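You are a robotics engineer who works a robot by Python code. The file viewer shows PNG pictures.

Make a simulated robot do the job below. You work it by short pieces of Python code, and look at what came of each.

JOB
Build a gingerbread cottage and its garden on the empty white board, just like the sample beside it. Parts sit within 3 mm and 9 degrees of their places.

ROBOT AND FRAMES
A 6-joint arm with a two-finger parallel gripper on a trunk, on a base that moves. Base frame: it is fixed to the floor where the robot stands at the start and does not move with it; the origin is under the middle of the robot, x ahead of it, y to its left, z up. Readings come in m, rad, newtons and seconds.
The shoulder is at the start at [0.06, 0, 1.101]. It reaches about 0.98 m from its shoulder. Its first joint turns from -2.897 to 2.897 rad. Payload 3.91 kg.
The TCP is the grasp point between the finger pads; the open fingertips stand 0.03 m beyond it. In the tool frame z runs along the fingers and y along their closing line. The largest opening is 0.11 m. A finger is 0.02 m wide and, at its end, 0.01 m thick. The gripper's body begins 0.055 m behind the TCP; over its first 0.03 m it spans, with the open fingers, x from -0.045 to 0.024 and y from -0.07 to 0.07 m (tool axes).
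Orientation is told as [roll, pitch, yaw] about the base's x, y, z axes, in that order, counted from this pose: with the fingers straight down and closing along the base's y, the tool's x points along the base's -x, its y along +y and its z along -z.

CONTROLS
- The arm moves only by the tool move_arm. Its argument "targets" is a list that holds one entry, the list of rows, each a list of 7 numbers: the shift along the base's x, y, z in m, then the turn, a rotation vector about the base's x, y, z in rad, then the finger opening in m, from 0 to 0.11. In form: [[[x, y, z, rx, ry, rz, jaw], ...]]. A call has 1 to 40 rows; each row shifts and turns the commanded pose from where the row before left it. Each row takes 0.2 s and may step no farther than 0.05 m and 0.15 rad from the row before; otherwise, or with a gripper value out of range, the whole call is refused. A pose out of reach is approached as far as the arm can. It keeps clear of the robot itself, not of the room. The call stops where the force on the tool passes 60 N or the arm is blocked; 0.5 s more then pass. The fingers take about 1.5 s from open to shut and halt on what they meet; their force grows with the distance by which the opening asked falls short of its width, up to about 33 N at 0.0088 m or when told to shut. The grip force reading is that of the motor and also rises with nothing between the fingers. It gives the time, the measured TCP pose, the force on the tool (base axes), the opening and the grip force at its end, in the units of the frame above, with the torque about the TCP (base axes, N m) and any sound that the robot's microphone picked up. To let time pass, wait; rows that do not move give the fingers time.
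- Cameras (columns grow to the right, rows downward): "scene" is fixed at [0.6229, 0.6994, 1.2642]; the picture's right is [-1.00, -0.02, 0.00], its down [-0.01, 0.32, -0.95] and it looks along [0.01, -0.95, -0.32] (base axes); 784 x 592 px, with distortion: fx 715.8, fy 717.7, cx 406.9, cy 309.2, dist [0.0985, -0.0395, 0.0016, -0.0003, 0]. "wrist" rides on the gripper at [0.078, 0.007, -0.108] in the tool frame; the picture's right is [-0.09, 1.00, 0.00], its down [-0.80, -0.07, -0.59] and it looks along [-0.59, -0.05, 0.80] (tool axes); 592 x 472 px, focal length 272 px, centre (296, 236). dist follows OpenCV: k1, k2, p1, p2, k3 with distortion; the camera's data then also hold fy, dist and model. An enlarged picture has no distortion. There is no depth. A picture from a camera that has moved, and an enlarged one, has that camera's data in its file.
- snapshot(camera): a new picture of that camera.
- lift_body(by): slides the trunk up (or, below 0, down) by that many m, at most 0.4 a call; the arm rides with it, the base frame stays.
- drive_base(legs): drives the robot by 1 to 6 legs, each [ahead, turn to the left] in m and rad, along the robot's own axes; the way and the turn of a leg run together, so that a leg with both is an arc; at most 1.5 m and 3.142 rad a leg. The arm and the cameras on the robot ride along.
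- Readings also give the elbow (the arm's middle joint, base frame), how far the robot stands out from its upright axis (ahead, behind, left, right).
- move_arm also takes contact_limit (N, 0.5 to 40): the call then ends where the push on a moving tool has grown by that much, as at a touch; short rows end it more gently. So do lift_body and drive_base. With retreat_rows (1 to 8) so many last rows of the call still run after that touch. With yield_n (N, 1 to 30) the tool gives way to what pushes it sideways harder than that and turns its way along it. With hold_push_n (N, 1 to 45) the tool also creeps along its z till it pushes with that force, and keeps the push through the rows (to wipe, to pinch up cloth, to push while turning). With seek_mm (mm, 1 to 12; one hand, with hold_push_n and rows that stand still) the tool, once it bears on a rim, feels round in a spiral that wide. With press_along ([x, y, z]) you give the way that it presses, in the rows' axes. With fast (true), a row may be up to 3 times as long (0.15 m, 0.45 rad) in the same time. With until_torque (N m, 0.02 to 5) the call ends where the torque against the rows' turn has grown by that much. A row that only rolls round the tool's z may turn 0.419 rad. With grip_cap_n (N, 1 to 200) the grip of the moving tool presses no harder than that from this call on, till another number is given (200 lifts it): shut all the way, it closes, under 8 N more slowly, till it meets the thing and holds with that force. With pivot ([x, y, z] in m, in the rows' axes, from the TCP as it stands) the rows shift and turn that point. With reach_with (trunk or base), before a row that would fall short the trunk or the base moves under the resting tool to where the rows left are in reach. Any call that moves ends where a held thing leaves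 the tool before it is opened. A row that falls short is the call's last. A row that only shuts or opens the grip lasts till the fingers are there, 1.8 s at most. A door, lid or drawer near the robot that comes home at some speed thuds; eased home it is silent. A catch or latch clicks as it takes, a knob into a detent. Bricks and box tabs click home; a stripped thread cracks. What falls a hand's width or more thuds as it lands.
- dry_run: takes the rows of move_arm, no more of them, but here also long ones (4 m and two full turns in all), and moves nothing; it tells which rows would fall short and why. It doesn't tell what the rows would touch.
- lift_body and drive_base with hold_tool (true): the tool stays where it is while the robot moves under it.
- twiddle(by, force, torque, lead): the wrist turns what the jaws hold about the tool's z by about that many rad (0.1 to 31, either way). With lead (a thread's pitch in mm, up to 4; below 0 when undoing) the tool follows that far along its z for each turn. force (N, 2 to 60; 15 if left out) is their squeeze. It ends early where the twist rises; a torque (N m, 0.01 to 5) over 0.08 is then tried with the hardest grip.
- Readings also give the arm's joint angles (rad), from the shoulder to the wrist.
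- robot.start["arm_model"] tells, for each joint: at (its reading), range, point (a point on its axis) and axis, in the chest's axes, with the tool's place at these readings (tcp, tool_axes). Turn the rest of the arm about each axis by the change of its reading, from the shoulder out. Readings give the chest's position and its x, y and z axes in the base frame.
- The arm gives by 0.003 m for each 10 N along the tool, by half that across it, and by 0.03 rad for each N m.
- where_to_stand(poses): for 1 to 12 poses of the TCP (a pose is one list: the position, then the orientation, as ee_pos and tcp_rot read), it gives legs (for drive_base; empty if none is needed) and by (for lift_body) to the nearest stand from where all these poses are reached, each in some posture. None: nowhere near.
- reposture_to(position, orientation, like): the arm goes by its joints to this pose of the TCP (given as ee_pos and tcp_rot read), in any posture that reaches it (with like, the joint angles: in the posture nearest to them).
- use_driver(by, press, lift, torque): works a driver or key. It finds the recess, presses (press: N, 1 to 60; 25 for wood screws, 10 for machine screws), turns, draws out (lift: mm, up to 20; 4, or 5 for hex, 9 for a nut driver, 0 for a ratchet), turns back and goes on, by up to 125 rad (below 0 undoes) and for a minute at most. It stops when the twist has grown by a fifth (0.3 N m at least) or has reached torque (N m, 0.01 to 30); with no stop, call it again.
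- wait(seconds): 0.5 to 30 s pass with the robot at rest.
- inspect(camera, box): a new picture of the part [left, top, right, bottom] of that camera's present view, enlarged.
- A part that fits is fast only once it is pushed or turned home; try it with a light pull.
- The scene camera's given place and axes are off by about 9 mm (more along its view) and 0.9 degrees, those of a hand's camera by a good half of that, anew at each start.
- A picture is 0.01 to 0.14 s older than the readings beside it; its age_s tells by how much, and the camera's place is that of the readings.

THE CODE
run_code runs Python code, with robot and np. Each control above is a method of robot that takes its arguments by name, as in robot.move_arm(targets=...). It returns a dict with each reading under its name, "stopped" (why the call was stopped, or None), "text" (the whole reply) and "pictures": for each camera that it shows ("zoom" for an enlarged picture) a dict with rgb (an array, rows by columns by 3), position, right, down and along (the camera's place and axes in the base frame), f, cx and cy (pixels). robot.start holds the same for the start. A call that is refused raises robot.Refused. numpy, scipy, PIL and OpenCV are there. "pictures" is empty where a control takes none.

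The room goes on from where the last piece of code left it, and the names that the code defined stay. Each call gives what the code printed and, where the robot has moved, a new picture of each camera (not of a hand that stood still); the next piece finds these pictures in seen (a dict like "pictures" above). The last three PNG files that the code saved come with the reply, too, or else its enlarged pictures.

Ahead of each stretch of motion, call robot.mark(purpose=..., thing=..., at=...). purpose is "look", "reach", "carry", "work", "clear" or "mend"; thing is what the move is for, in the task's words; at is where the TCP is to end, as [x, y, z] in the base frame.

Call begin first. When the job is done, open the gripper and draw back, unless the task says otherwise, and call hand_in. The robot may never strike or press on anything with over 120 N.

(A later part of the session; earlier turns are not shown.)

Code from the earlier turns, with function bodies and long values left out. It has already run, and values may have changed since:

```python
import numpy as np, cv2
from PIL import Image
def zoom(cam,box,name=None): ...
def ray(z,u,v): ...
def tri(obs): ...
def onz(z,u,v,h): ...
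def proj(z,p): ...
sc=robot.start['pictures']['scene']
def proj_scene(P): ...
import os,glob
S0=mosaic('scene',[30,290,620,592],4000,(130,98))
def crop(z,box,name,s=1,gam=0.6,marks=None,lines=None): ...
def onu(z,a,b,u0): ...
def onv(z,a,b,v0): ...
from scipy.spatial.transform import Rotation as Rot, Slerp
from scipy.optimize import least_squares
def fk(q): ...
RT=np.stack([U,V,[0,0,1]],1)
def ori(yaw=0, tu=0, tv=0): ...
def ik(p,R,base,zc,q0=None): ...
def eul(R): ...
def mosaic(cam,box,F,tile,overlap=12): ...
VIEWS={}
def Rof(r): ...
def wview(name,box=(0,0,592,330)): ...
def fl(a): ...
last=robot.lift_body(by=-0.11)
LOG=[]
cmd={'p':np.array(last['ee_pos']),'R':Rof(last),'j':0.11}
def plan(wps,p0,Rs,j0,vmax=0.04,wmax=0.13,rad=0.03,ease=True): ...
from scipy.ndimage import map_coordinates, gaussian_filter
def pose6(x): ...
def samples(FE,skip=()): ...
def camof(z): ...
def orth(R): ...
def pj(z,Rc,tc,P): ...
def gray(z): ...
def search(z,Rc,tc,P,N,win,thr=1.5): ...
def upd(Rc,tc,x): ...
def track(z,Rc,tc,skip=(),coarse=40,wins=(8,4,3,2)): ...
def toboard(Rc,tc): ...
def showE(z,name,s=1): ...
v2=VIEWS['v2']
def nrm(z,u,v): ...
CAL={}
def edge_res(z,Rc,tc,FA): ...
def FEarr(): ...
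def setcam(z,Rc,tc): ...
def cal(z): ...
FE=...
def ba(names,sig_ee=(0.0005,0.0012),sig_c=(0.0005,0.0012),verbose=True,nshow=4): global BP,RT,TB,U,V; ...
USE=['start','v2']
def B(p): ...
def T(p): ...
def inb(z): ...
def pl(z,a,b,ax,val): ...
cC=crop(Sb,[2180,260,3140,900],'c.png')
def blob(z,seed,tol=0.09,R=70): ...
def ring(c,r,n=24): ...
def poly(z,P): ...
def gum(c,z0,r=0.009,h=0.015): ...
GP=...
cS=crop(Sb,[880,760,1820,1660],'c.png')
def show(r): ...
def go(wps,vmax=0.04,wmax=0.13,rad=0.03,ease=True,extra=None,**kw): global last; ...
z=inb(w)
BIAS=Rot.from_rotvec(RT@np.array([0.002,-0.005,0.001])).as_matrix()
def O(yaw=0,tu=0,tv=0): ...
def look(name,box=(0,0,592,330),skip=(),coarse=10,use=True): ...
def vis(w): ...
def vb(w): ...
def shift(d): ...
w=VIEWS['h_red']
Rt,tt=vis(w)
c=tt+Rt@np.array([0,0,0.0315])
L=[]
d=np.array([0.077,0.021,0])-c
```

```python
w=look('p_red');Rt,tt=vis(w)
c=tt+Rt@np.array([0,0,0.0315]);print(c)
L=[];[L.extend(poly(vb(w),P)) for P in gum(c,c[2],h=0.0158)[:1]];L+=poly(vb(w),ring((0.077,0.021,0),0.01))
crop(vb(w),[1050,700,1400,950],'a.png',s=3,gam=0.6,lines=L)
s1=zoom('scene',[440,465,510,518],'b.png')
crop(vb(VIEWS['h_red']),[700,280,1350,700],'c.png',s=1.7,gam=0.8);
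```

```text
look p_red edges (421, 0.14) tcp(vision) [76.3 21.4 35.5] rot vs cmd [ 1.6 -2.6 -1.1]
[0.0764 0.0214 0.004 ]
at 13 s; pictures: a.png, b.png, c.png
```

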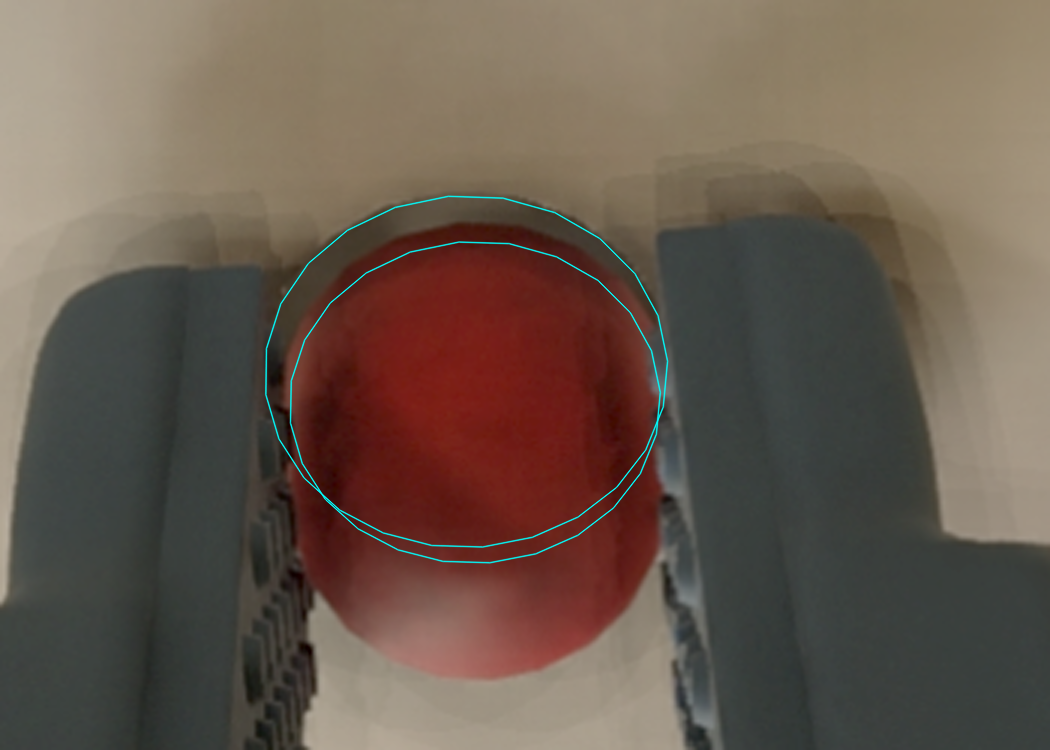

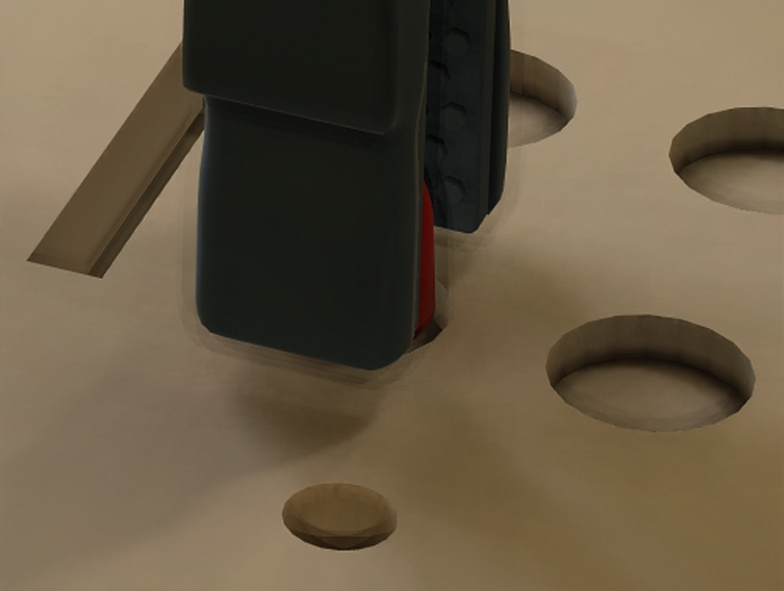

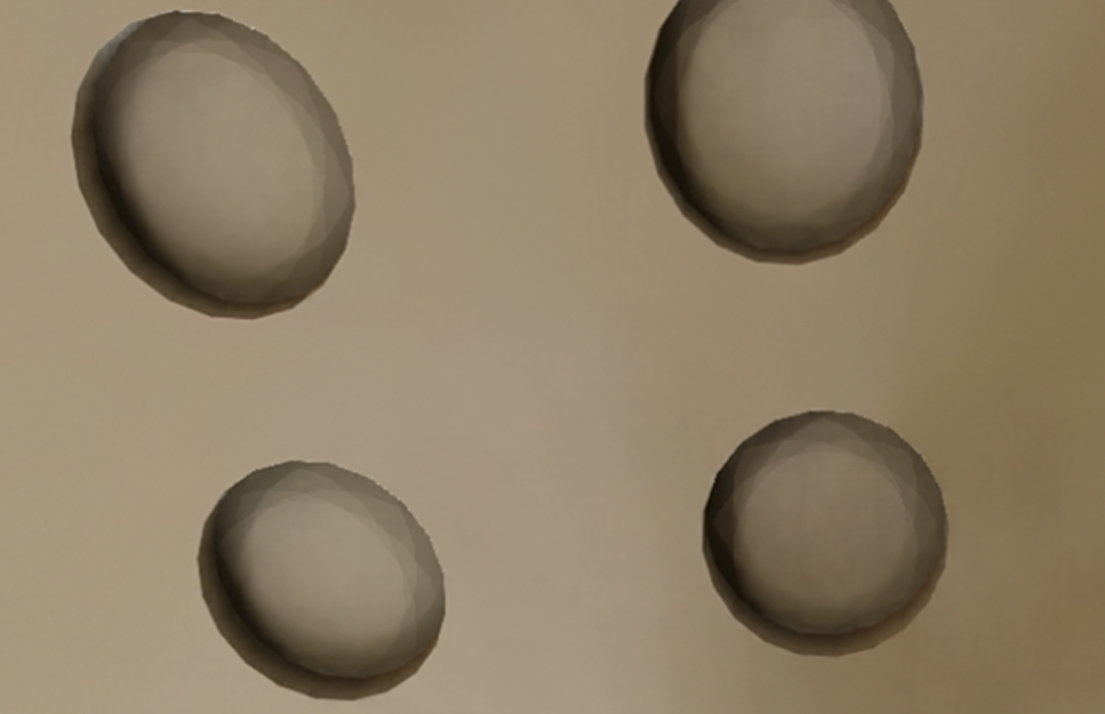

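```python
def sz(box):
    z=dict(zoom('scene',box));z['cx']-=.5;z['cy']-=.5;return setcam(z,*S0['cb'])
z=sz([455,472,495,502]);H_,W_=z['rgb'].shape[:2]
L=poly(z,ring((0.077,0.021,0),0.01))+poly(z,ring((0.0764,0.0214,0.0),0.009))+poly(z,ring((0.0764,0.0214,0.01),0.009))
crop(z,[0,0,W_,H_],'a.png',gam=0.6,lines=L)
z=sz([535,413,570,439]);H_,W_=z['rgb'].shape[:2]
L=poly(z,ring((0.026,-0.159,-0.002),0.01))+poly(z,ring((0.026,-0.159,-0.002),0.009))+poly(z,ring((0.026,-0.159,0.005),0.009))
crop(z,[0,0,W_,H_],'b.png',gam=0.6,lines=L)
z=dict(zoom('wrist',[270,180,330,228]));z['cx']-=.5;z['cy']-=.5;z=setcam(z,*w['cb'])
L=poly(z,ring((0.077,0.021,0),0.01))+poly(z,ring((0.0764,0.0214,0.0),0.009))
crop(z,[0,0,592,472],'c.png',s=1.6,gam=0.6,lines=L);
```

```text
at 13 s; pictures: a.png, b.png, c.png
```

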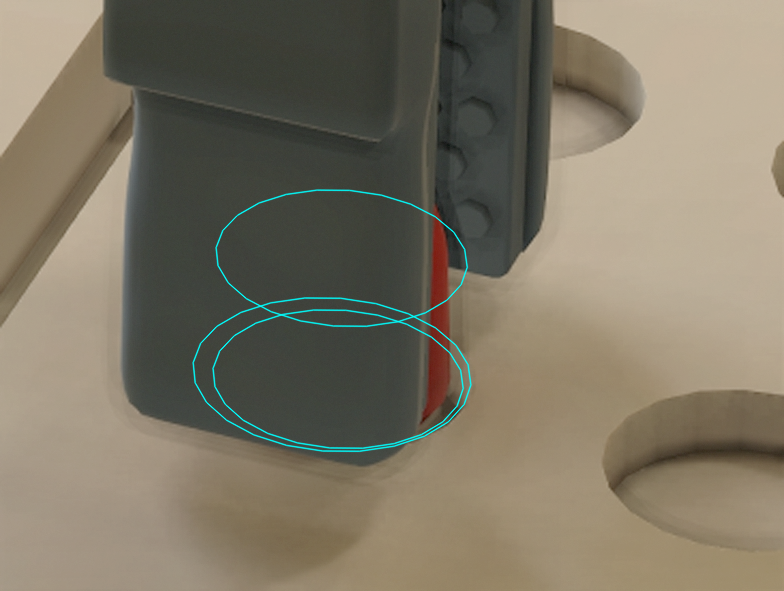

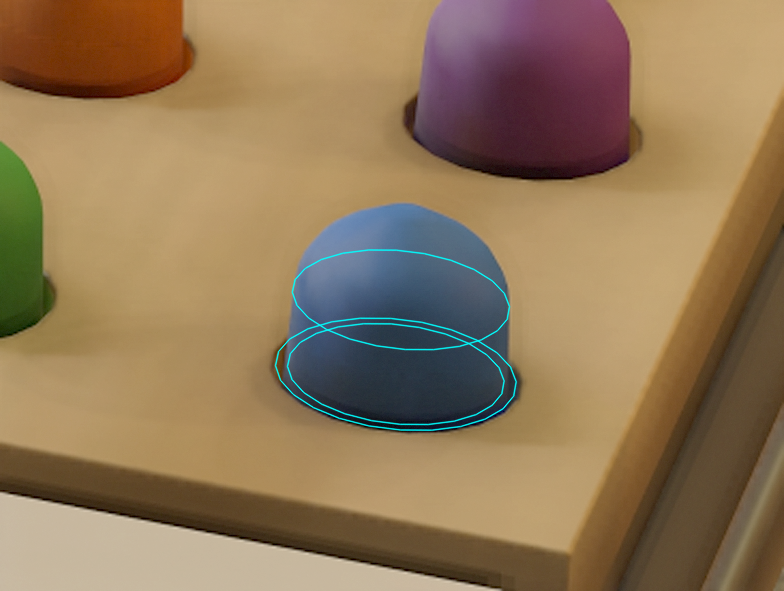

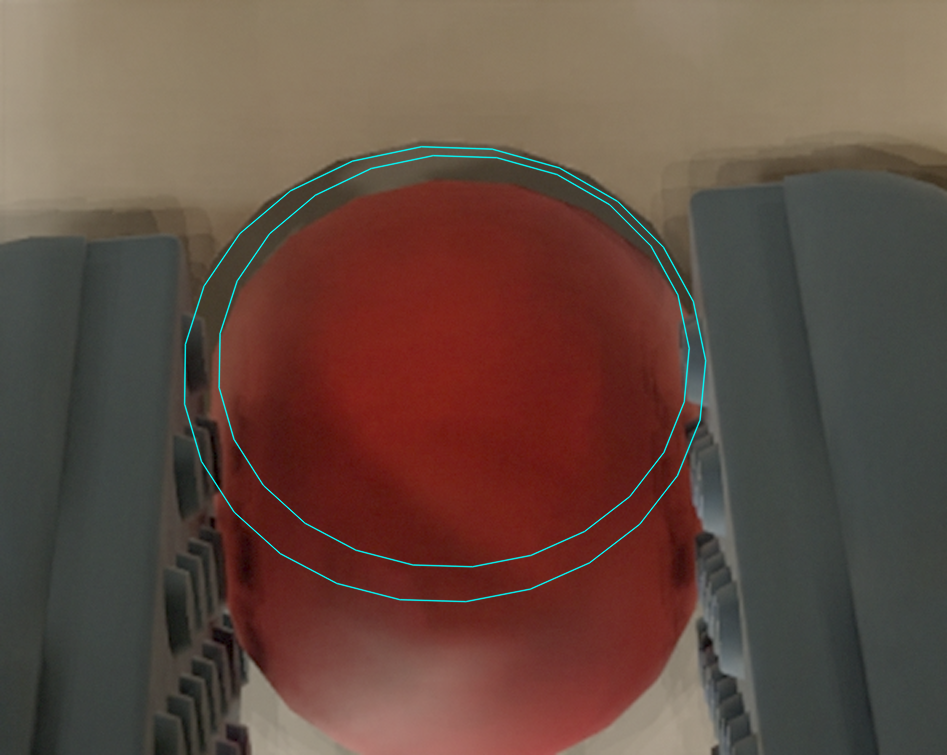

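```python
def resync():
    # after a stop the command lies on the row's line, as far as the tool got
    p=T(cmd['p']);p[2]=T(last['ee_pos'])[2];cmd['p']=B(p)
resync()
go([(shift([-0.0009,-0.0004,0.0003]),cmd['R'],0)],ease=False)
w=look('p_red2',use=False)
z=dict(zoom('wrist',[270,180,330,228]));z['cx']-=.5;z['cy']-=.5;z=setcam(z,*w['cb'])
L=poly(z,ring((0.077,0.021,0),0.01))+poly(z,ring((0.077,0.021,0.0),0.0092))
crop(z,[0,0,592,472],'c.png',s=1.6,gam=0.6,lines=L);
```

```text
t 13.7 stop None T [73.5 20.8 34.7] F [0.0, 1.1, 0.0] Tq [-0.04, -0.02, 0.02] gap 0.0168 13.1 q [-0.468, 0.384, 0.0, 2.164, 0.0, 0.59, 0.48] {}
   err mm [-2.6  0.6 -1.3] mrad [-0.1  1.1 -1.5] rows 1
look p_red2 edges (418, 0.14) tcp(vision) [75.4 20.9 35.4] rot vs cmd [ 1.7 -3.  -1.1]
at 14 s; pictures: scene, wrist, c.png
```

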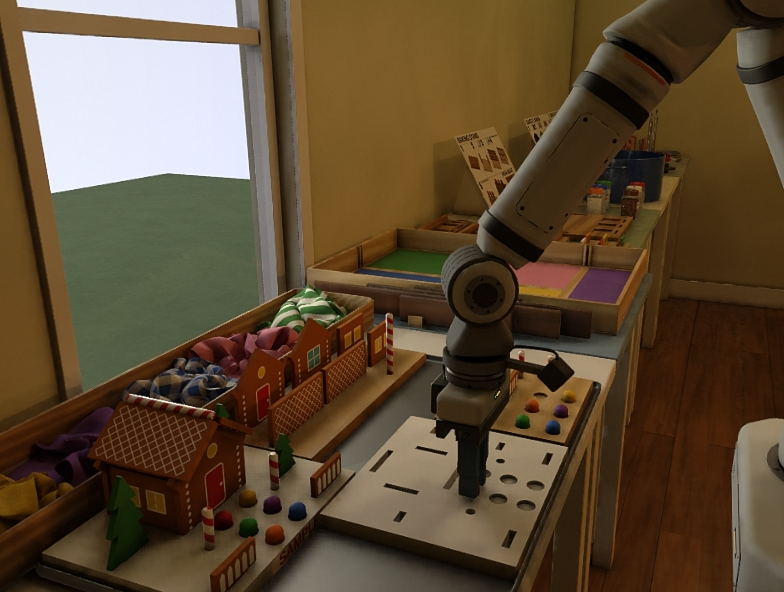

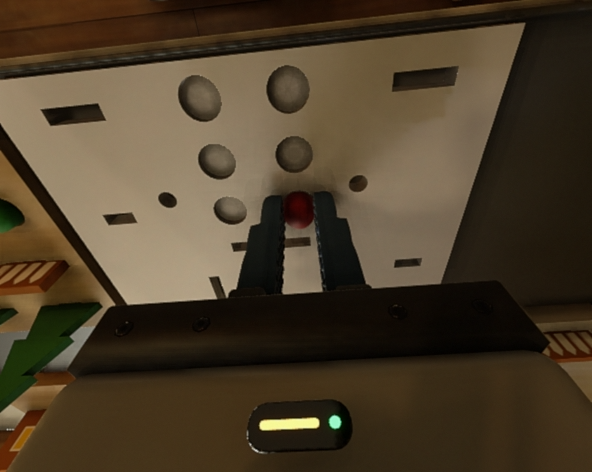

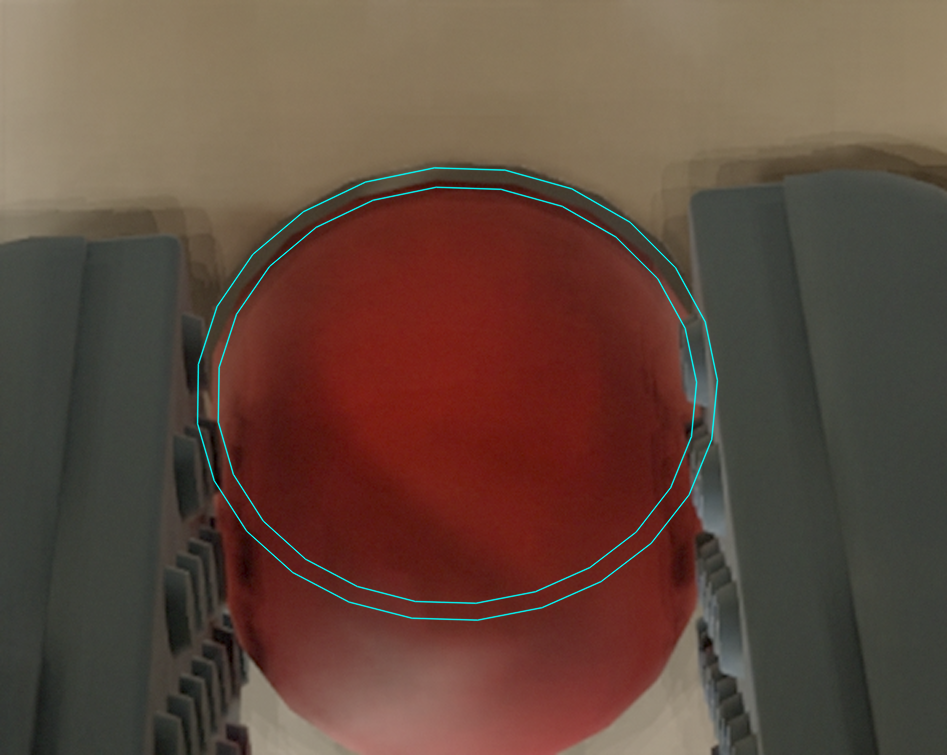

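```python
go([(shift([0,0,-0.005]),cmd['R'],0)],vmax=0.0025,ease=False,contact_limit=4)
if last['stopped']: resync()
w=look('p_red3',use=False)
z=dict(zoom('wrist',[270,180,330,228]));z['cx']-=.5;z['cy']-=.5;z=setcam(z,*w['cb'])
L=poly(z,ring((0.077,0.021,0),0.01))
crop(z,[0,0,592,472],'c.png',s=1.2,gam=0.6,lines=L);
```

```text
t 15.1 stop stopped in row 3: the force on the tool changed by as much as was asked; the commanded pose now lies on the row's line, as far along as the tool got T [75.  19.  31.9] F [0.0, -0.1, 0.1] Tq [0.02, -0.01, -0.01] gap 0.0168 12.7 q [-0.466, 0.391, 0.0, 2.166, -0.002, 0.583, 0.478] {}
   err mm [-1.  -1.3  0.9] mrad [-0.1  1.1 -1.5] rows 3
t: 15.1
ee_pos: [0.5581, -0.0009, 0.8537]
tcp_rot: [0.002, -0.004, -0.399]
force: [0.0, -0.1, 0.1]
wrist_torque: [0.02, -0.01, -0.01]
finger_gap: 0.0168
gripper_force: 12.7
joint angles: [-0.466, 0.391, 0.0, 2.166, -0.002, 0.583, 0.478]
elbow: [0.3254, -0.0172, 1.3442]
joints allow a turn about the tool's z of: [2.443, -3.491]
trunk travel left (down, up): [-0.416, 0.194]
robot x, y, heading: [0.0823, -0.0076, -0.392]
stands out: [0.497, 0.26, 0.263, 0.263]
chest position: [0.0815, -0.0106, 0.9909]
chest axes: [[0.9256, -0.3786, -0.0001], [0.3786, 0.9256, -0.0001], [0.0001, 0.0, 1.0]]
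stopped in row 3: the force on the tool changed by as much as was asked; the commanded pose now lies on the row's line, as far along as the tool got
look p_red3 edges (413, 0.15) tcp(vision) [75.9 20.5 32.4] rot vs cmd [ 1.6 -3.  -1.1]
at 15 s; pictures: scene, wrist, c.png
```

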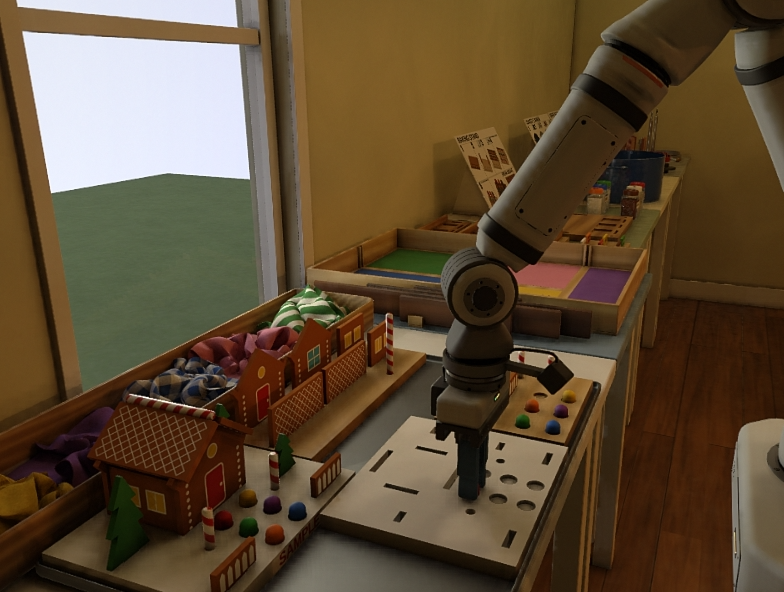

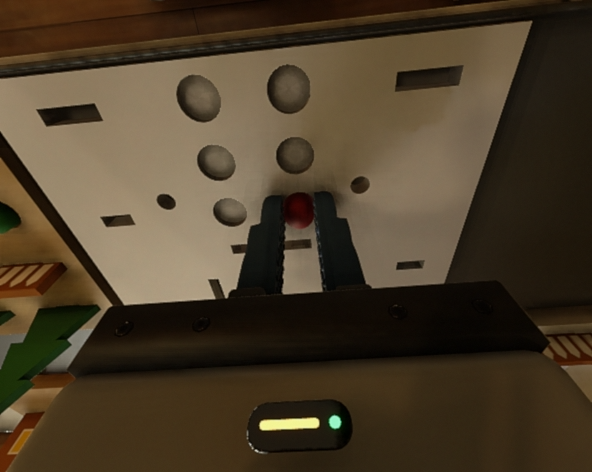

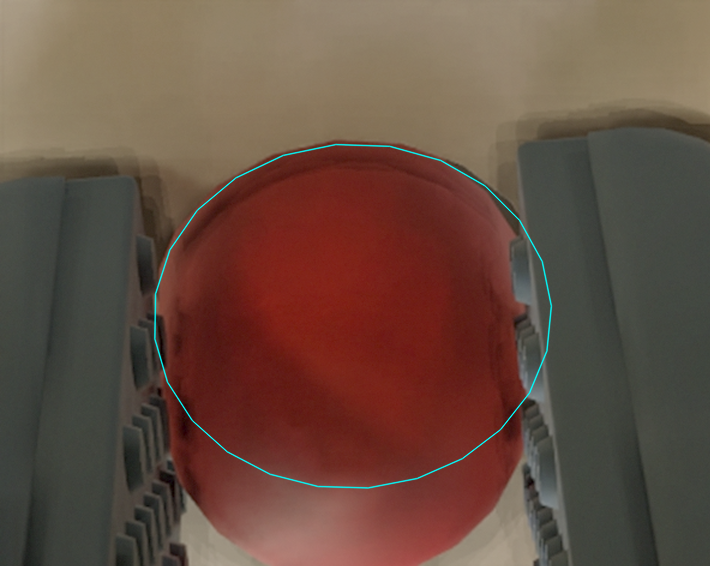

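```python
def zsync(w):
    p=T(cmd['p']);p[2]=vis(w)[1][2];cmd['p']=B(p)
zsync(w)
def wz(box,w):
    z=dict(zoom('wrist',box));z['cx']-=.5;z['cy']-=.5;return setcam(z,*w['cb'])
def gum_in_hand(w,zt=0.0355,r=0.0093,name=None):
    Rt,tt=vis(w);z=vb(w);a=gaussian_filter(z['rgb'].astype(np.float32),(0.8,0.8,0))
    an=np.radians(np.linspace(-40,40,17));ds=np.arange(-0.004,0.004,0.00005)
    P=np.stack([(ds[:,None]+r*np.cos(an)),np.broadcast_to(r*np.sin(an),(len(ds),len(an))),np.full((len(ds),len(an)),zt)],-1)@Rt.T+tt
    q=proj(z,P);c=np.stack([map_coordinates(a[...,k],[q[...,1],q[...,0]],order=1) for k in range(3)],-1).mean(1)
    c=c/np.linalg.norm(c,axis=1,keepdims=True);g=np.linalg.norm(c[4:]-c[:-4],axis=1);x=ds[2:-2][g.argmax()]
    cen=tt+Rt@np.array([x,0,zt])
    if name: crop(z,[1080,720,1320,920],name,s=3,gam=0.6,lines=poly(z,ring(cen,r)))
    print('  in hand x',round(x*1000,2),'foot at',(cen*1000).round(1));return cen
gum_in_hand(VIEWS['p_red2']);gum_in_hand(VIEWS['h_red'])
BIAS=Rot.from_rotvec(RT@np.array([0.0012,-0.0035,0.002])).as_matrix()
GT={'red':'gL2','green':'gL1','orange':'gL0','yellow':'gR2','purple':'gR1','blue':'gR0'}
def release(j):
    global last
    last=robot.move_arm(targets=[[[0,0,0,0,0,0,float(j)]]]);cmd['j']=j
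def fetch_gum(k,prev):
    p=T(cmd['p']);g=GP[k];t=FE[GT[k]][1:3]
    robot.mark(purpose='clear',thing=prev+' gumdrop',at=fl(B((p[0],p[1],0.07))));release(0.028)
    robot.mark(purpose='reach',thing=k+' gumdrop',at=fl(B((g[0],g[1],0.0305))))
    go([(B((p[0],p[1],0.085)),O(),0.028),(B((g[0],g[1],0.085)),O(),0.030),(B((g[0],g[1],0.0305)),O(),0.030)],rad=0.025,extra=[0.0],grip_cap_n=15)
    assert 0.015<last['finger_gap']<0.02 and not last['stopped']
    robot.mark(purpose='carry',thing=k+' gumdrop',at=fl(B((t[0],t[1],0.0325))))
    go([(B((g[0],g[1],0.085)),O(),0),(B((t[0],t[1],0.085)),O(),0),(B((t[0]-0.0005,t[1],0.043)),O(),0)],rad=0.025)
    w=look('h_'+k,skip=SKIP);return gum_in_hand(w,name='a.png')
SKIP=['gL2']
cen=fetch_gum('yellow','red')
```

```text
in hand x -1.5 foot at [77.  21.  -0.1]
  in hand x -1.5 foot at [77.8 21.4 10.3]
t 19.7 stop None T [  24.8 -259.1   30.2] F [0.1, -0.3, 1.3] Tq [-0.03, 0.03, 0.0] gap 0.0168 12.8 q [0.269, 0.244, 0.0, 2.423, 0.01, 0.471, -0.267] {}
   err mm [-1.2 -0.1 -0.3] mrad [ 3.  -2.3  0.6] rows 12
t 22.2 stop None T [ 75.7 -21.3  42.6] F [0.2, -0.5, -0.4] Tq [0.03, 0.02, 0.0] gap 0.0168 12.0 q [-0.375, 0.34, 0.0, 2.211, -0.002, 0.588, 0.387] {}
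   err mm [-0.8 -0.3 -0.4] mrad [-1.   1.7 -1.4] rows 10
look h_yellow edges (414, 0.14) tcp(vision) [ 76.  -21.1  42.3] rot vs cmd [ 0.4 -1.   0.3]
  in hand x 0.05 foot at [ 76.  -21.1   6.8]
at 22 s; pictures: scene, wrist, a.png
```

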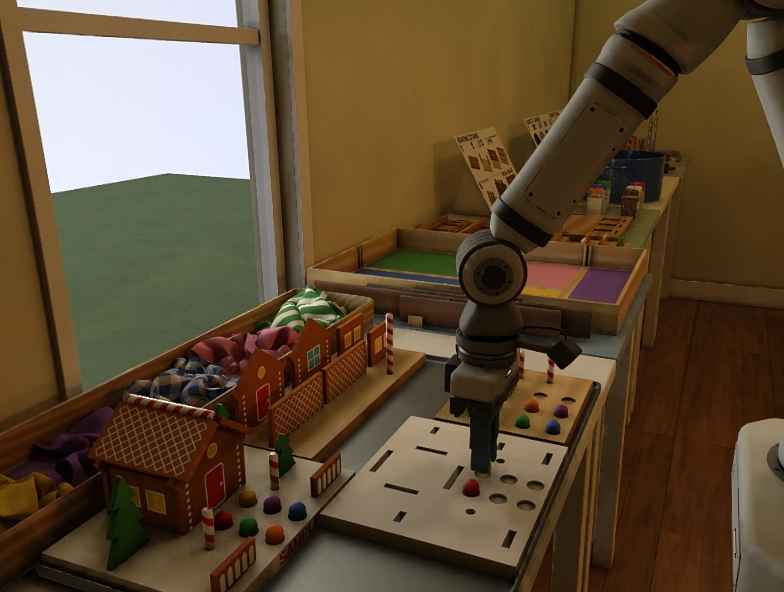

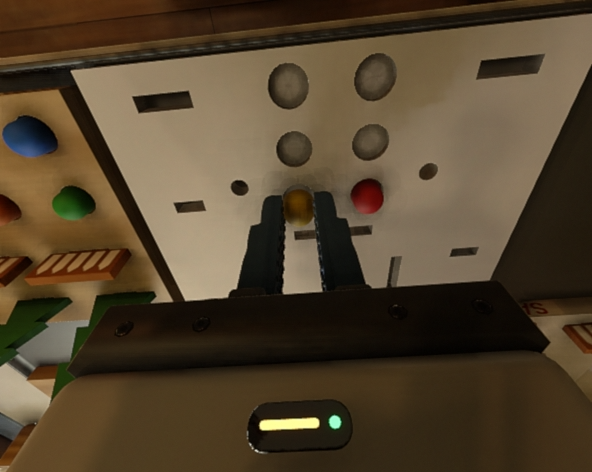

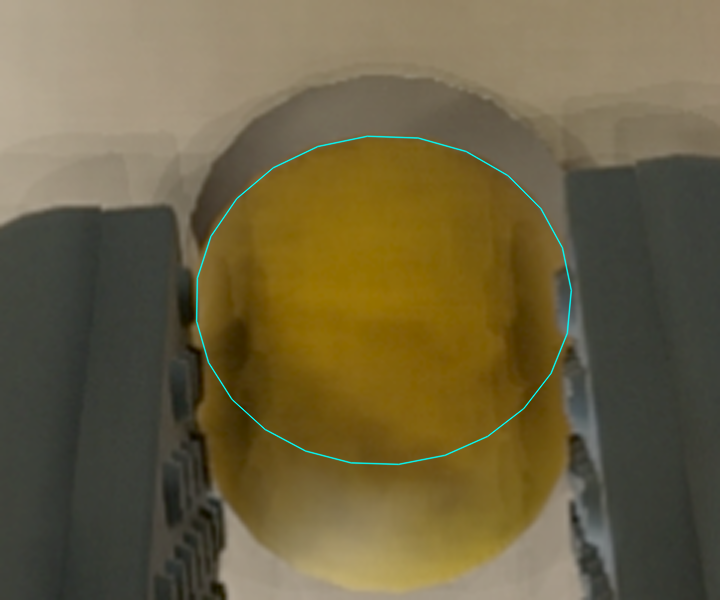

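```python
def insert(d,depth,lim=4,v=0.004,over=0.0006):
    """d: correction (du,dv, height of the foot over the board)"""
    h=d[2]
    go([(shift([d[0],d[1],-min(0.002,h/3)]),cmd['R'],cmd['j']),(shift([d[0],d[1],-h-depth-over]),cmd['R'],cmd['j'])],vmax=v,rad=0.0005,ease=False,contact_limit=lim)
_show=show
def go(wps,vmax=0.04,wmax=0.13,rad=0.03,ease=True,extra=None,**kw):
    global last
    rows,tr=plan(wps,cmd['p'],cmd['R'],cmd['j'],vmax,wmax,rad,ease)
    if extra: rows+=[[0,0,0,0,0,0,float(j)] for j in extra]
    last=robot.move_arm(targets=[rows],**kw)
    cmd.update(p=np.array(wps[-1][0]),R=wps[-1][1],j=rows[-1][6])
    LOG.append((dict(cmd),{k:v for k,v in last.items() if k!='pictures'}))
    show(last)
    new=[k for k in last if k not in robot.start and 'joints allow' not in k]
    if new: print({k:last[k] for k in new})
    return last
def seat_gum(k,cen):
    t=FE[GT[k]][1:3];insert((t[0]-cen[0],t[1]-cen[1],cen[2]),0.003)
    SKIP.append(GT[k]);w=look('p_'+k,skip=SKIP,use=False)
    if last['stopped']: zsync(w)
    return vis(w)[1][2]
zt=seat_gum('yellow',cen);print(zt)
```

```text
t 23.6 stop stopped in row 3: the force on the tool changed by as much as was asked; the commanded pose now lies on the row's line, as far along as the tool got T [ 76.3 -20.4  33. ] F [-0.5, -0.4, 0.2] Tq [-0.01, 0.0, 0.0] gap 0.0168 13.1 q [-0.375, 0.361, 0.0, 2.213, -0.002, 0.565, 0.387] {}
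{'stopped in row 3': "the force on the tool changed by as much as was asked; the commanded pose now lies on the row's line, as far along as the tool got"}
look p_yellow edges (381, 0.15) tcp(vision) [ 77.2 -20.9  33.3] rot vs cmd [ 0.1 -1.3  0.7]
0.03332832360333153
at 24 s; pictures: scene, wrist, 214_zoom.png, 215_zoom.png, 216_zoom.png
```

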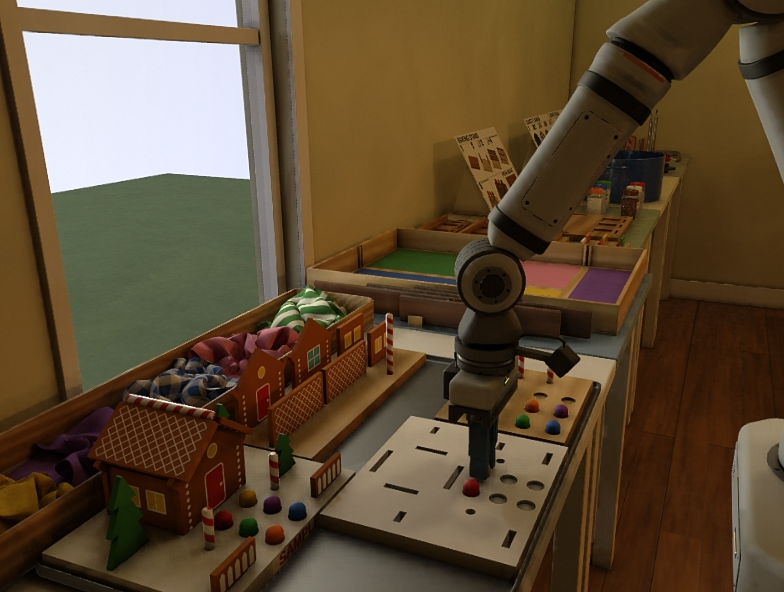

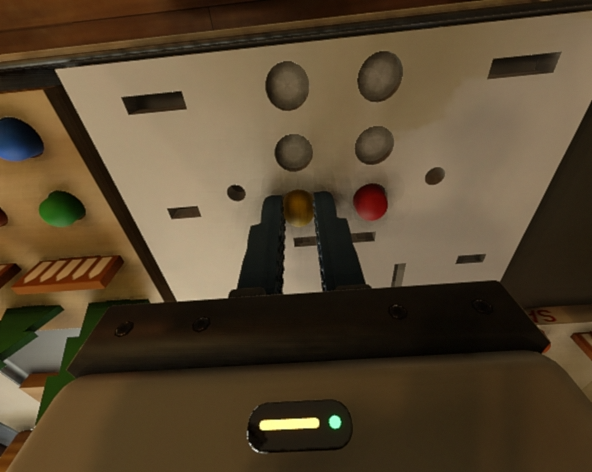

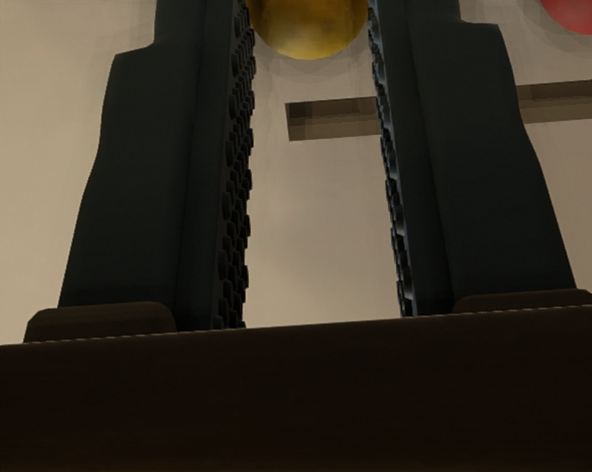

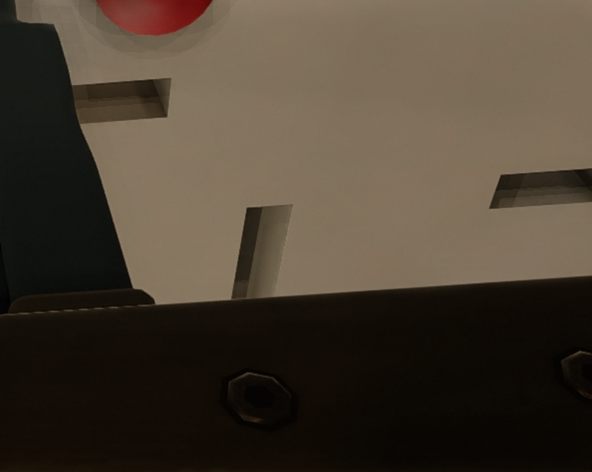

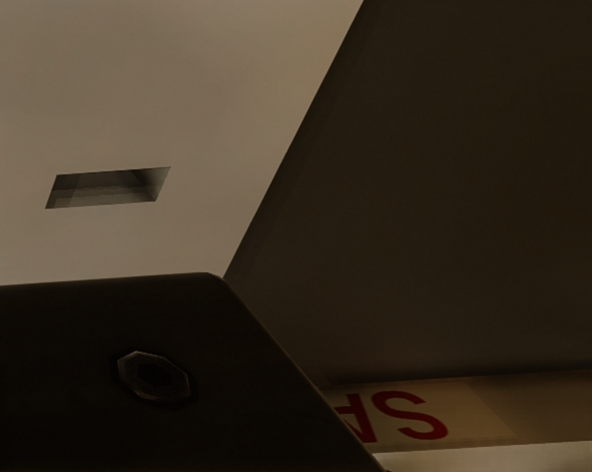

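```python
prev='yellow'
for k in ['green','purple']:
    cen=fetch_gum(k,prev);t=FE[GT[k]][1:3]
    assert np.hypot(cen[0]-t[0],cen[1]-t[1])<0.003
    zt=seat_gum(k,cen);prev=k
    assert zt<0.0343,zt
```

```text
t 27.0 stop None T [  65.6 -159.4   30.1] F [-0.3, 0.0, 0.4] Tq [-0.04, -0.03, 0.02] gap 0.0169 12.8 q [-0.03, 0.298, 0.0, 2.337, 0.002, 0.506, 0.038] {}
t 29.1 stop None T [45.8 21.5 43.8] F [-0.1, -0.3, -0.7] Tq [0.02, 0.03, 0.0] gap 0.0169 12.9 q [-0.503, 0.321, 0.0, 2.239, 0.0, 0.579, 0.513] {}
look h_green edges (333, 0.13) tcp(vision) [45.2 21.1 43.5] rot vs cmd [ 1.6 -0.   0.5]
  in hand x -1.05 foot at [46.2 21.2  8. ]
t 30.5 stop stopped in row 3: the force on the tool changed by as much as was asked; the commanded pose now lies on the row's line, as far along as the tool got T [45.3 20.  31.2] F [-0.2, -0.9, 1.5] Tq [-0.03, 0.03, 0.0] gap 0.0169 12.4 q [-0.503, 0.344, 0.0, 2.248, 0.0, 0.548, 0.513] {}
{'stopped in row 3': "the force on the tool changed by as much as was asked; the commanded pose now lies on the row's line, as far along as the tool got"}
look p_green edges (298, 0.14) tcp(vision) [44.4 20.5 32.3] rot vs cmd [ 1.3 -0.3  1. ]
t 34.8 stop None T [  24.8 -209.9   29.9] F [0.3, 0.4, 0.5] Tq [-0.01, 0.0, -0.04] gap 0.017 12.9 q [0.12, 0.232, 0.0, 2.447, 0.005, 0.461, -0.115] {}
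t 36.8 stop None T [ 43.7 -21.3  41.6] F [-0.3, -0.1, 0.3] Tq [-0.01, -0.03, 0.01] gap 0.017 12.7 q [-0.401, 0.291, 0.0, 2.297, 0.003, 0.55, 0.408] {}
look h_purple edges (304, 0.14) tcp(vision) [ 45.4 -22.   41.5] rot vs cmd [ 2.8 -1.2  2.6]
  in hand x -0.85 foot at [ 46.3 -21.9   6. ]
t 37.8 stop None T [ 43.5 -20.3  32.4] F [-0.1, -0.4, 0.7] Tq [-0.01, 0.01, -0.01] gap 0.017 12.1 q [-0.407, 0.312, 0.0, 2.3, 0.002, 0.525, 0.414] {}
look p_purple edges (274, 0.14) tcp(vision) [ 44.9 -20.3  32.6] rot vs cmd [ 2.  -0.9  2.7]
at 38 s; pictures: scene, wrist, a.png
```

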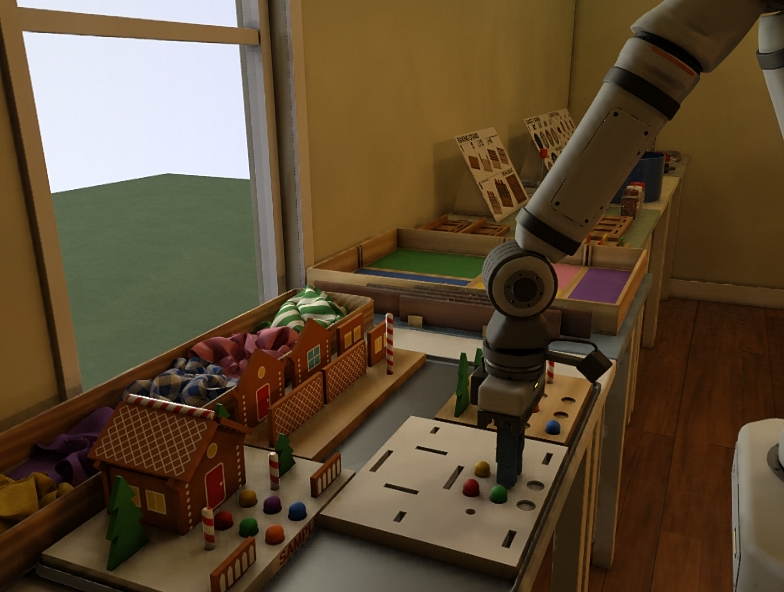

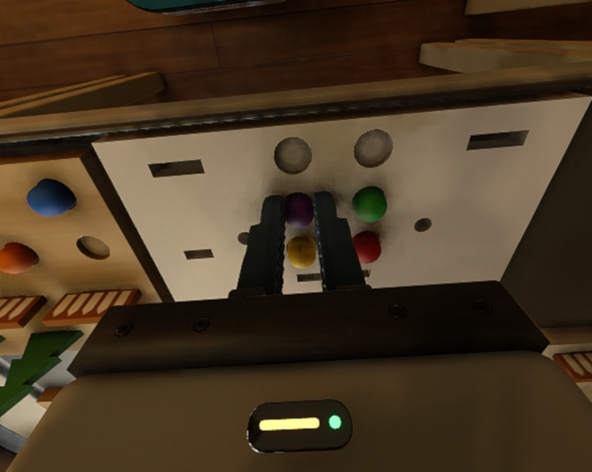

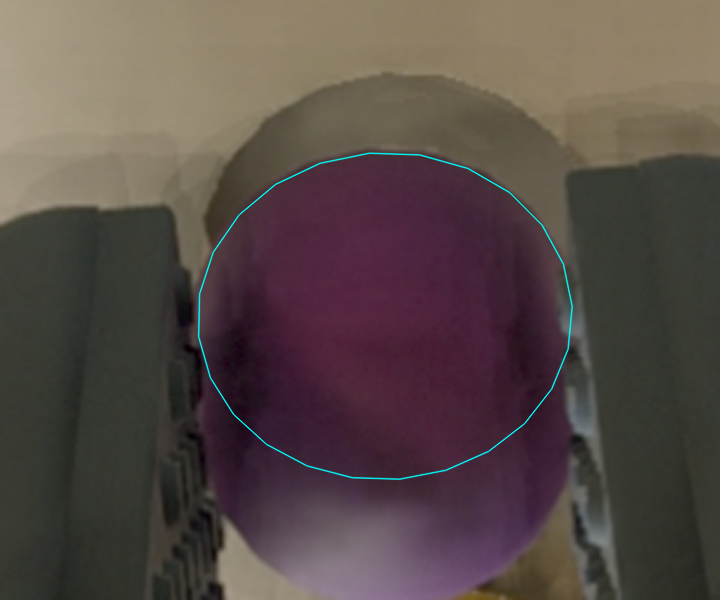

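```python
for k in ['orange','blue']:
    cen=fetch_gum(k,prev);t=FE[GT[k]][1:3]
    assert np.hypot(cen[0]-t[0],cen[1]-t[1])<0.003
    ev=vis(VIEWS['h_'+k])[1]-T(cmd['p']);print('arm err',ev*1000)
    zt=seat_gum(k,cen-np.array([0,0.4*ev[1],0]));prev=k
    assert zt<0.0343,zt
ba(USE)
```

```text
t 41.8 stop None T [  63.5 -208.8   29. ] F [0.1, 0.2, -0.1] Tq [0.02, 0.02, -0.04] gap 0.0167 12.7 q [0.108, 0.304, 0.0, 2.332, 0.007, 0.504, -0.106] {}
t 44.1 stop None T [12.9 21.3 42.5] F [0.8, 0.2, 0.0] Tq [0.02, 0.01, -0.02] gap 0.0167 12.9 q [-0.543, 0.274, 0.0, 2.321, 0.002, 0.545, 0.546] {}
look h_orange edges (236, 0.11) tcp(vision) [13.5 20.8 42.9] rot vs cmd [ 3.4 -1.3  5.6]
  in hand x -1.0 foot at [14.5 20.9  7.4]
arm err [-1.0113 -0.2377 -0.1356]
t 45.0 stop None T [14.2 21.6 31. ] F [0.1, 0.3, -0.7] Tq [0.03, 0.01, -0.01] gap 0.0167 12.1 q [-0.543, 0.302, 0.0, 2.323, 0.002, 0.513, 0.546] {}
look p_orange edges (212, 0.1) tcp(vision) [14.7 21.2 31.7] rot vs cmd [ 3.1 -1.3  5.6]
t 48.9 stop None T [  25.6 -158.3   28.6] F [0.4, 0.6, 0.5] Tq [-0.06, -0.02, 0.03] gap 0.0171 12.4 q [-0.033, 0.237, 0.0, 2.449, 0.002, 0.456, 0.038] {}
t 50.7 stop None T [ 15.2 -21.   41.9] F [-0.1, 0.2, 0.1] Tq [0.03, 0.02, -0.01] gap 0.0171 12.8 q [-0.44, 0.243, 0.0, 2.375, 0.002, 0.524, 0.445] {}
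look h_blue edges (209, 0.13) tcp(vision) [ 14.2 -21.1  41.9] rot vs cmd [1.4 1.4 4.6]
  in hand x -1.2 foot at [ 15.3 -21.1   6.4]
arm err [-0.3061 -0.108  -1.0713]
t 51.6 stop None T [ 14.4 -22.9  31.9] F [0.0, -0.5, -0.7] Tq [0.01, -0.01, 0.02] gap 0.0171 12.3 q [-0.44, 0.265, 0.0, 2.381, 0.002, 0.496, 0.445] {}
look p_blue edges (184, 0.09) tcp(vision) [ 14.4 -21.   32.9] rot vs cmd [1.2 1.  5. ]
board [0.4814 0.0109 0.8216] [ -0.0153  -0.0059 -22.8624] sd [0.3 0.2 0.7 0.4 0.5 0.8] chi2 109.0 dof 122
hand d [-3.8 -3.6 -0.5  1.3  7.2  5.1] sd [0.1 0.3 0.6 0.6 0.6 0.7] M [ 0.0812  0.0042 -0.1075] fg [0.0096 0.0007 0.0297]
   h_green ee-true [0.9 0.4 0.5] [ 0.1  0.4 -0.8] cam-true [-0.9 -1.  -0.1] [-0.9 -0.5 -0.6]
   h_purple ee-true [-1.4  0.6  0.2] [-2.  -0.5  0.1] cam-true [ 0.2 -0.1 -0.4] [0.8 0.3 0.7]
   h_orange ee-true [-0.3  0.5 -0.2] [ 0.4  1.4 -0.8] cam-true [-0.1  0.8 -0.1] [ 0.9 -0.4 -0.9]
   h_blue ee-true [1.2 0.  0.2] [-1.7  0.6  1. ] cam-true [-0.6 -1.  -0.8] [ 1.   0.5 -0.8]
at 52 s; pictures: scene, wrist, a.png
```

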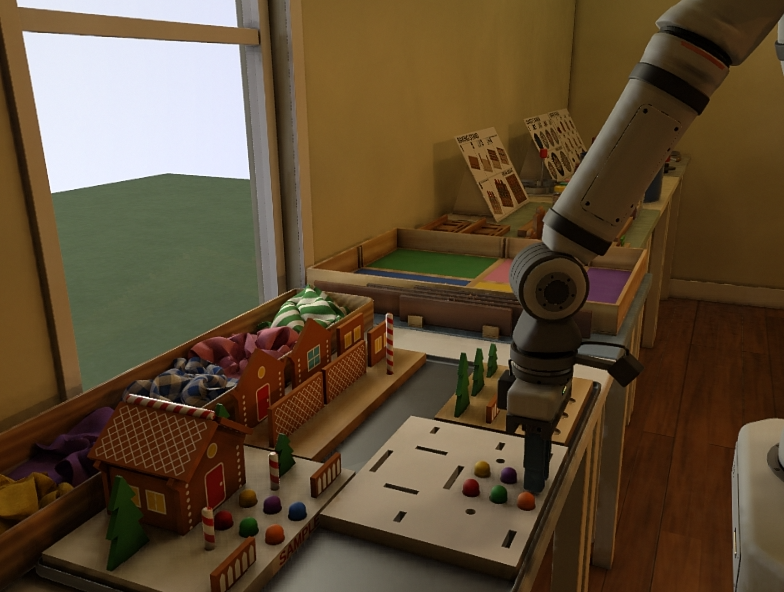

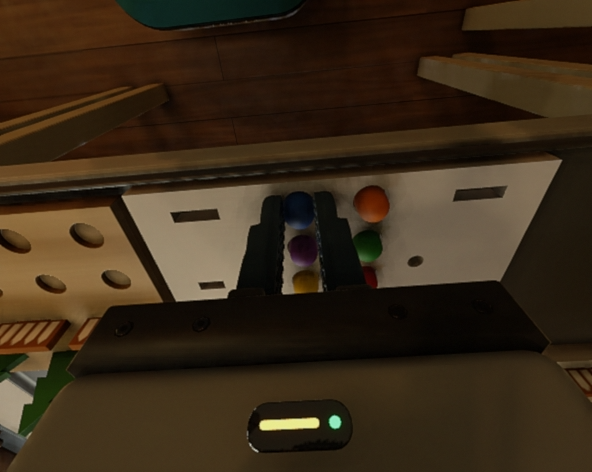

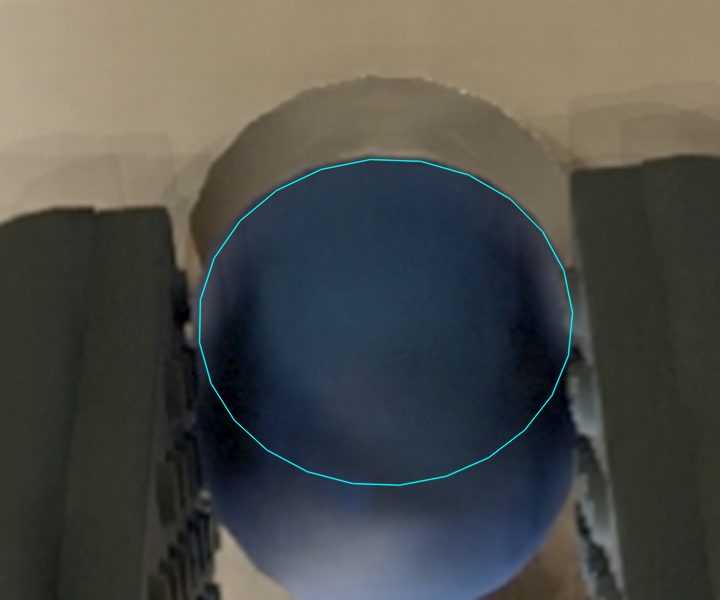

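```python
def cgrad(z):
    if 'c' not in z: z['c']=gaussian_filter(np.sqrt(z['rgb'].astype(np.float32)+4)*10,(1,1,0))
    return z['c']
def seg_search(z,A,Bp,n=10,win=6):
    """best colour edge near the projected segment; returns points, normals, strengths"""
    c=cgrad(z);P=A+np.linspace(0,1,n)[:,None]*(Bp-A);a=proj(z,P);t=a[-1]-a[0];t/=np.linalg.norm(t);nn=np.array([-t[1],t[0]])
    s=np.arange(-win-1,win+1.01,0.5);pr=0
    for o in(-2,0,2):
        X=a[:,None]+s[None,:,None]*nn+o*t
        pr=pr+np.stack([map_coordinates(c[...,k],[X[...,1],X[...,0]],order=1,mode='nearest') for k in range(3)],-1)/3
    d=np.linalg.norm(pr[:,2:]-pr[:,:-2],axis=2);ss=s[1:-1];k=d[:,1:-1].argmax(1)+1;r=np.arange(n)
    y0,y1,y2=d[r,k-1],d[r,k],d[r,k+1];off=np.clip(0.5*(y0-y2)/np.minimum(y0-2*y1+y2,-1e-6),-1,1)*0.5
    return a+(ss[k]+off)[:,None]*nn,nn,y1*((y1>=y0)&(y1>=y2))
def fit(model,x0,sig,views,wins=(10,5,3),thr=1.5,pr=True):
    """model(x,z,i)->list of 3D segments for view i"""
    x=np.array(x0,float);x0=x.copy();sig=np.array(sig,float)
    for win in wins:
        obs=[[seg_search(z,*sg,win=win) for sg in model(x,z,i)] for i,z in enumerate(views)]
        def f(y):
            out=[]
            for i,z in enumerate(views):
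                for (A,Bp),(e,nn,st) in zip(model(y,z,i),obs[i]):
                    a=proj(z,np.array([A,Bp]));t=a[1]-a[0];t/=np.linalg.norm(t);r=(e-a[0])@np.array([-t[1],t[0]]);r=r[st>thr]
                    fs=max(0.8,win/4);out.append(np.sign(r)*np.sqrt(np.log1p((r/fs)**2))*0.7)
            return np.concatenate(out+[(y-x0)/sig])
        s=least_squares(f,x,x_scale=sig);x=s.x
    if pr: print('  fit',(x*1000).round(2),'sd',(np.sqrt(np.diag(np.linalg.inv(s.jac.T@s.jac)))*1000).round(2),'n',len(s.fun),'rms',round(float(np.sqrt(np.mean(s.fun**2))),2))
    return x
def sil(A,Bp,r,z):
    d=(Bp-A)/np.linalg.norm(Bp-A);v=z['position']-A;v-=d*(v@d);D=np.linalg.norm(v);v/=D;s=np.cross(d,v);c=r/D
    return [(A+r*(sg*s*np.sqrt(1-c*c)+c*v),Bp+r*(sg*s*np.sqrt(1-c*c)+c*v)) for sg in(1,-1)]
def ov(z,segs,name,s=2,pad=40,gam=0.6):
    L=[tuple(proj(z,np.array(sg))) for sg in segs];q=np.array(L).reshape(-1,2);l,t=q.min(0)-pad;r,b=q.max(0)+pad
    return crop(z,[l,t,r,b],name,s=s,gam=gam,lines=L)
def tile(names,out,h=620):
    ims=[Image.open(n) for n in names];ims=[i.resize((int(i.width*h/i.height),h),Image.LANCZOS) for i in ims]
    o=Image.new('RGB',(sum(i.width for i in ims),h));x=0
    for i in ims:o.paste(i,(x,0));x+=i.width
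    for n in names: os.remove(n)
    o.save(out)
Sb=vb(S0)
vs=[Sb,vb(VIEWS['start']),vb(v2)]
def postm(x,z,i): return sil(np.array([x[0]-x[2]*0.016,x[1]-x[3]*0.016,0.004]),np.array([x[0]+x[2]*0.016,x[1]+x[3]*0.016,0.036]),x[4],z)
PN=fit(postm,[0.0645,-0.3075,0,0,0.0048],[0.003,0.003,0.05,0.05,0.001],vs)
PF=fit(postm,[0.109,-0.3075,0,0,0.0048],[0.003,0.003,0.05,0.05,0.001],vs[:2])
ns=[]
for i,z in enumerate(vs): ov(z,postm(PN,z,i)+postm(PF,z,i),f't{i}.png');ns.append(f't{i}.png')
tile(ns,'a.png',500)
print(pl(cC,690,104,1,PN[1]),pl(cC,527,80,1,PF[1]))
```

```text
fit [  64.1  -309.18   -3.22    7.55    4.87] sd [0.07 0.09 6.76 8.64 0.06] n 63 rms 0.57
  fit [ 109.   -309.61   -0.97   -6.77    4.69] sd [ 0.08  0.16  8.17 13.75  0.08] n 44 rms 0.49
[ 0.0643 -0.3092  0.0413] [ 0.109  -0.3096  0.041 ]
at 52 s; pictures: a.png
```

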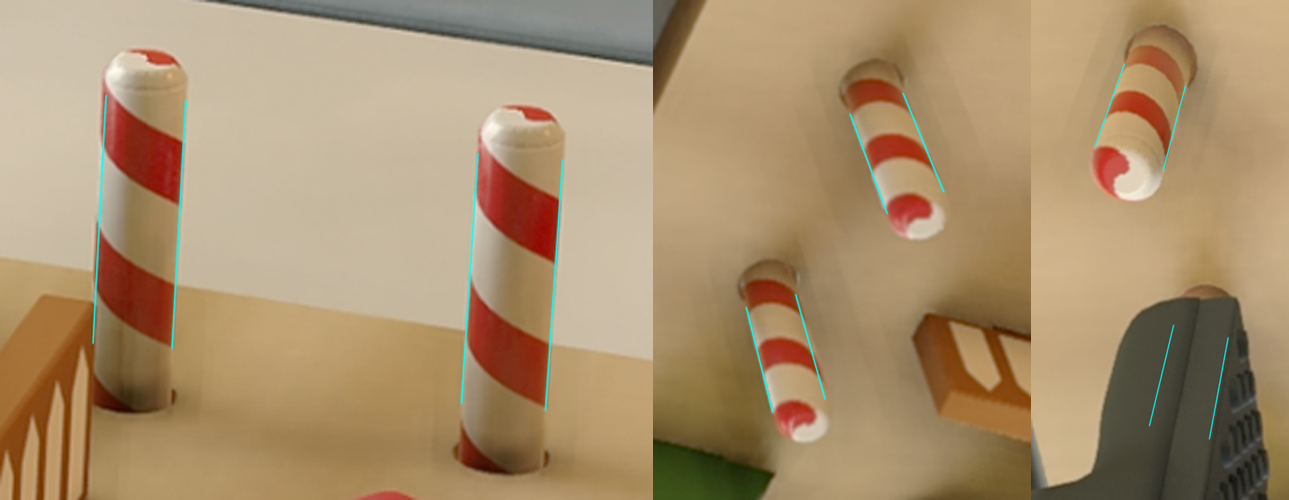

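```python
def leave(thing,j,zup):
    p=T(cmd['p']);robot.mark(purpose='clear',thing=thing,at=fl(B((p[0],p[1],zup))));release(j);return p
def sview(box):
    z=mosaic('scene',[int(a) for a in box],4000,(130,98));return setcam(z,*S0['cb'])
def sbox(p,w=130,h=98):
    q=proj_scene_b(p);l=int(np.clip(q[0]-w/2,0,784-w));t=int(np.clip(q[1]-h/2,0,592-h));return [l,t,l+w,t+h]
def proj_scene_b(p):
    Rc,tc=S0['cb'];q=(np.array(p)-tc)@Rc;x,y=q[:2]/q[2];k1,k2,p1,p2,k3=sc['dist'];r2=x*x+y*y;s=1+k1*r2+k2*r2*r2
    return np.array([sc['cx']+sc['f']*x*s,sc['cy']+sc['fy']*y*s])
p=leave('blue gumdrop',0.028,0.08)
g=(0.064,-0.309);t=(0.066,0.056)
robot.mark(purpose='reach',thing='candy cane post',at=fl(B((*g,0.052))))
go([(B((p[0],p[1],0.10)),O(),0.028),(B((*g,0.105)),O(),0.024),(B((*g,0.052)),O(),0.024)],rad=0.03,extra=[0.0],grip_cap_n=15)
assert 0.005<last['finger_gap']<0.011 and not last['stopped']
robot.mark(purpose='carry',thing='candy cane post',at=fl(B((*t,0.054))))
go([(B((*g,0.11)),O(),0),(B((*t,0.11)),O(),0),(B((*t,0.074)),O(),0)],rad=0.025)
w=look('h_post1',skip=SKIP);s=sview(sbox((*t,0.015)))
crop(vb(w),[1050,600,1350,950],'t0.png',s=2);crop(s,[150,80,600,500],'t1.png',s=2);tile(['t0.png','t1.png'],'a.png',700)
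```

```text
t 56.3 stop None T [  63.3 -309.4   52.2] F [0.5, -0.4, -0.7] Tq [0.0, 0.03, -0.04] gap 0.0089 18.5 q [0.368, 0.286, 0.0, 2.26, 0.005, 0.595, -0.367] {}
t 59.3 stop None T [65.5 55.3 73.3] F [-0.2, 0.2, 0.3] Tq [-0.01, 0.01, -0.03] gap 0.0089 18.9 q [-0.548, 0.325, 0.0, 2.11, 0.002, 0.707, 0.552] {}
look h_post1 edges (357, 0.09) tcp(vision) [66.1 55.7 74.3] rot vs cmd [1.1 0.7 5.9]
at 59 s; pictures: scene, wrist, a.png
```

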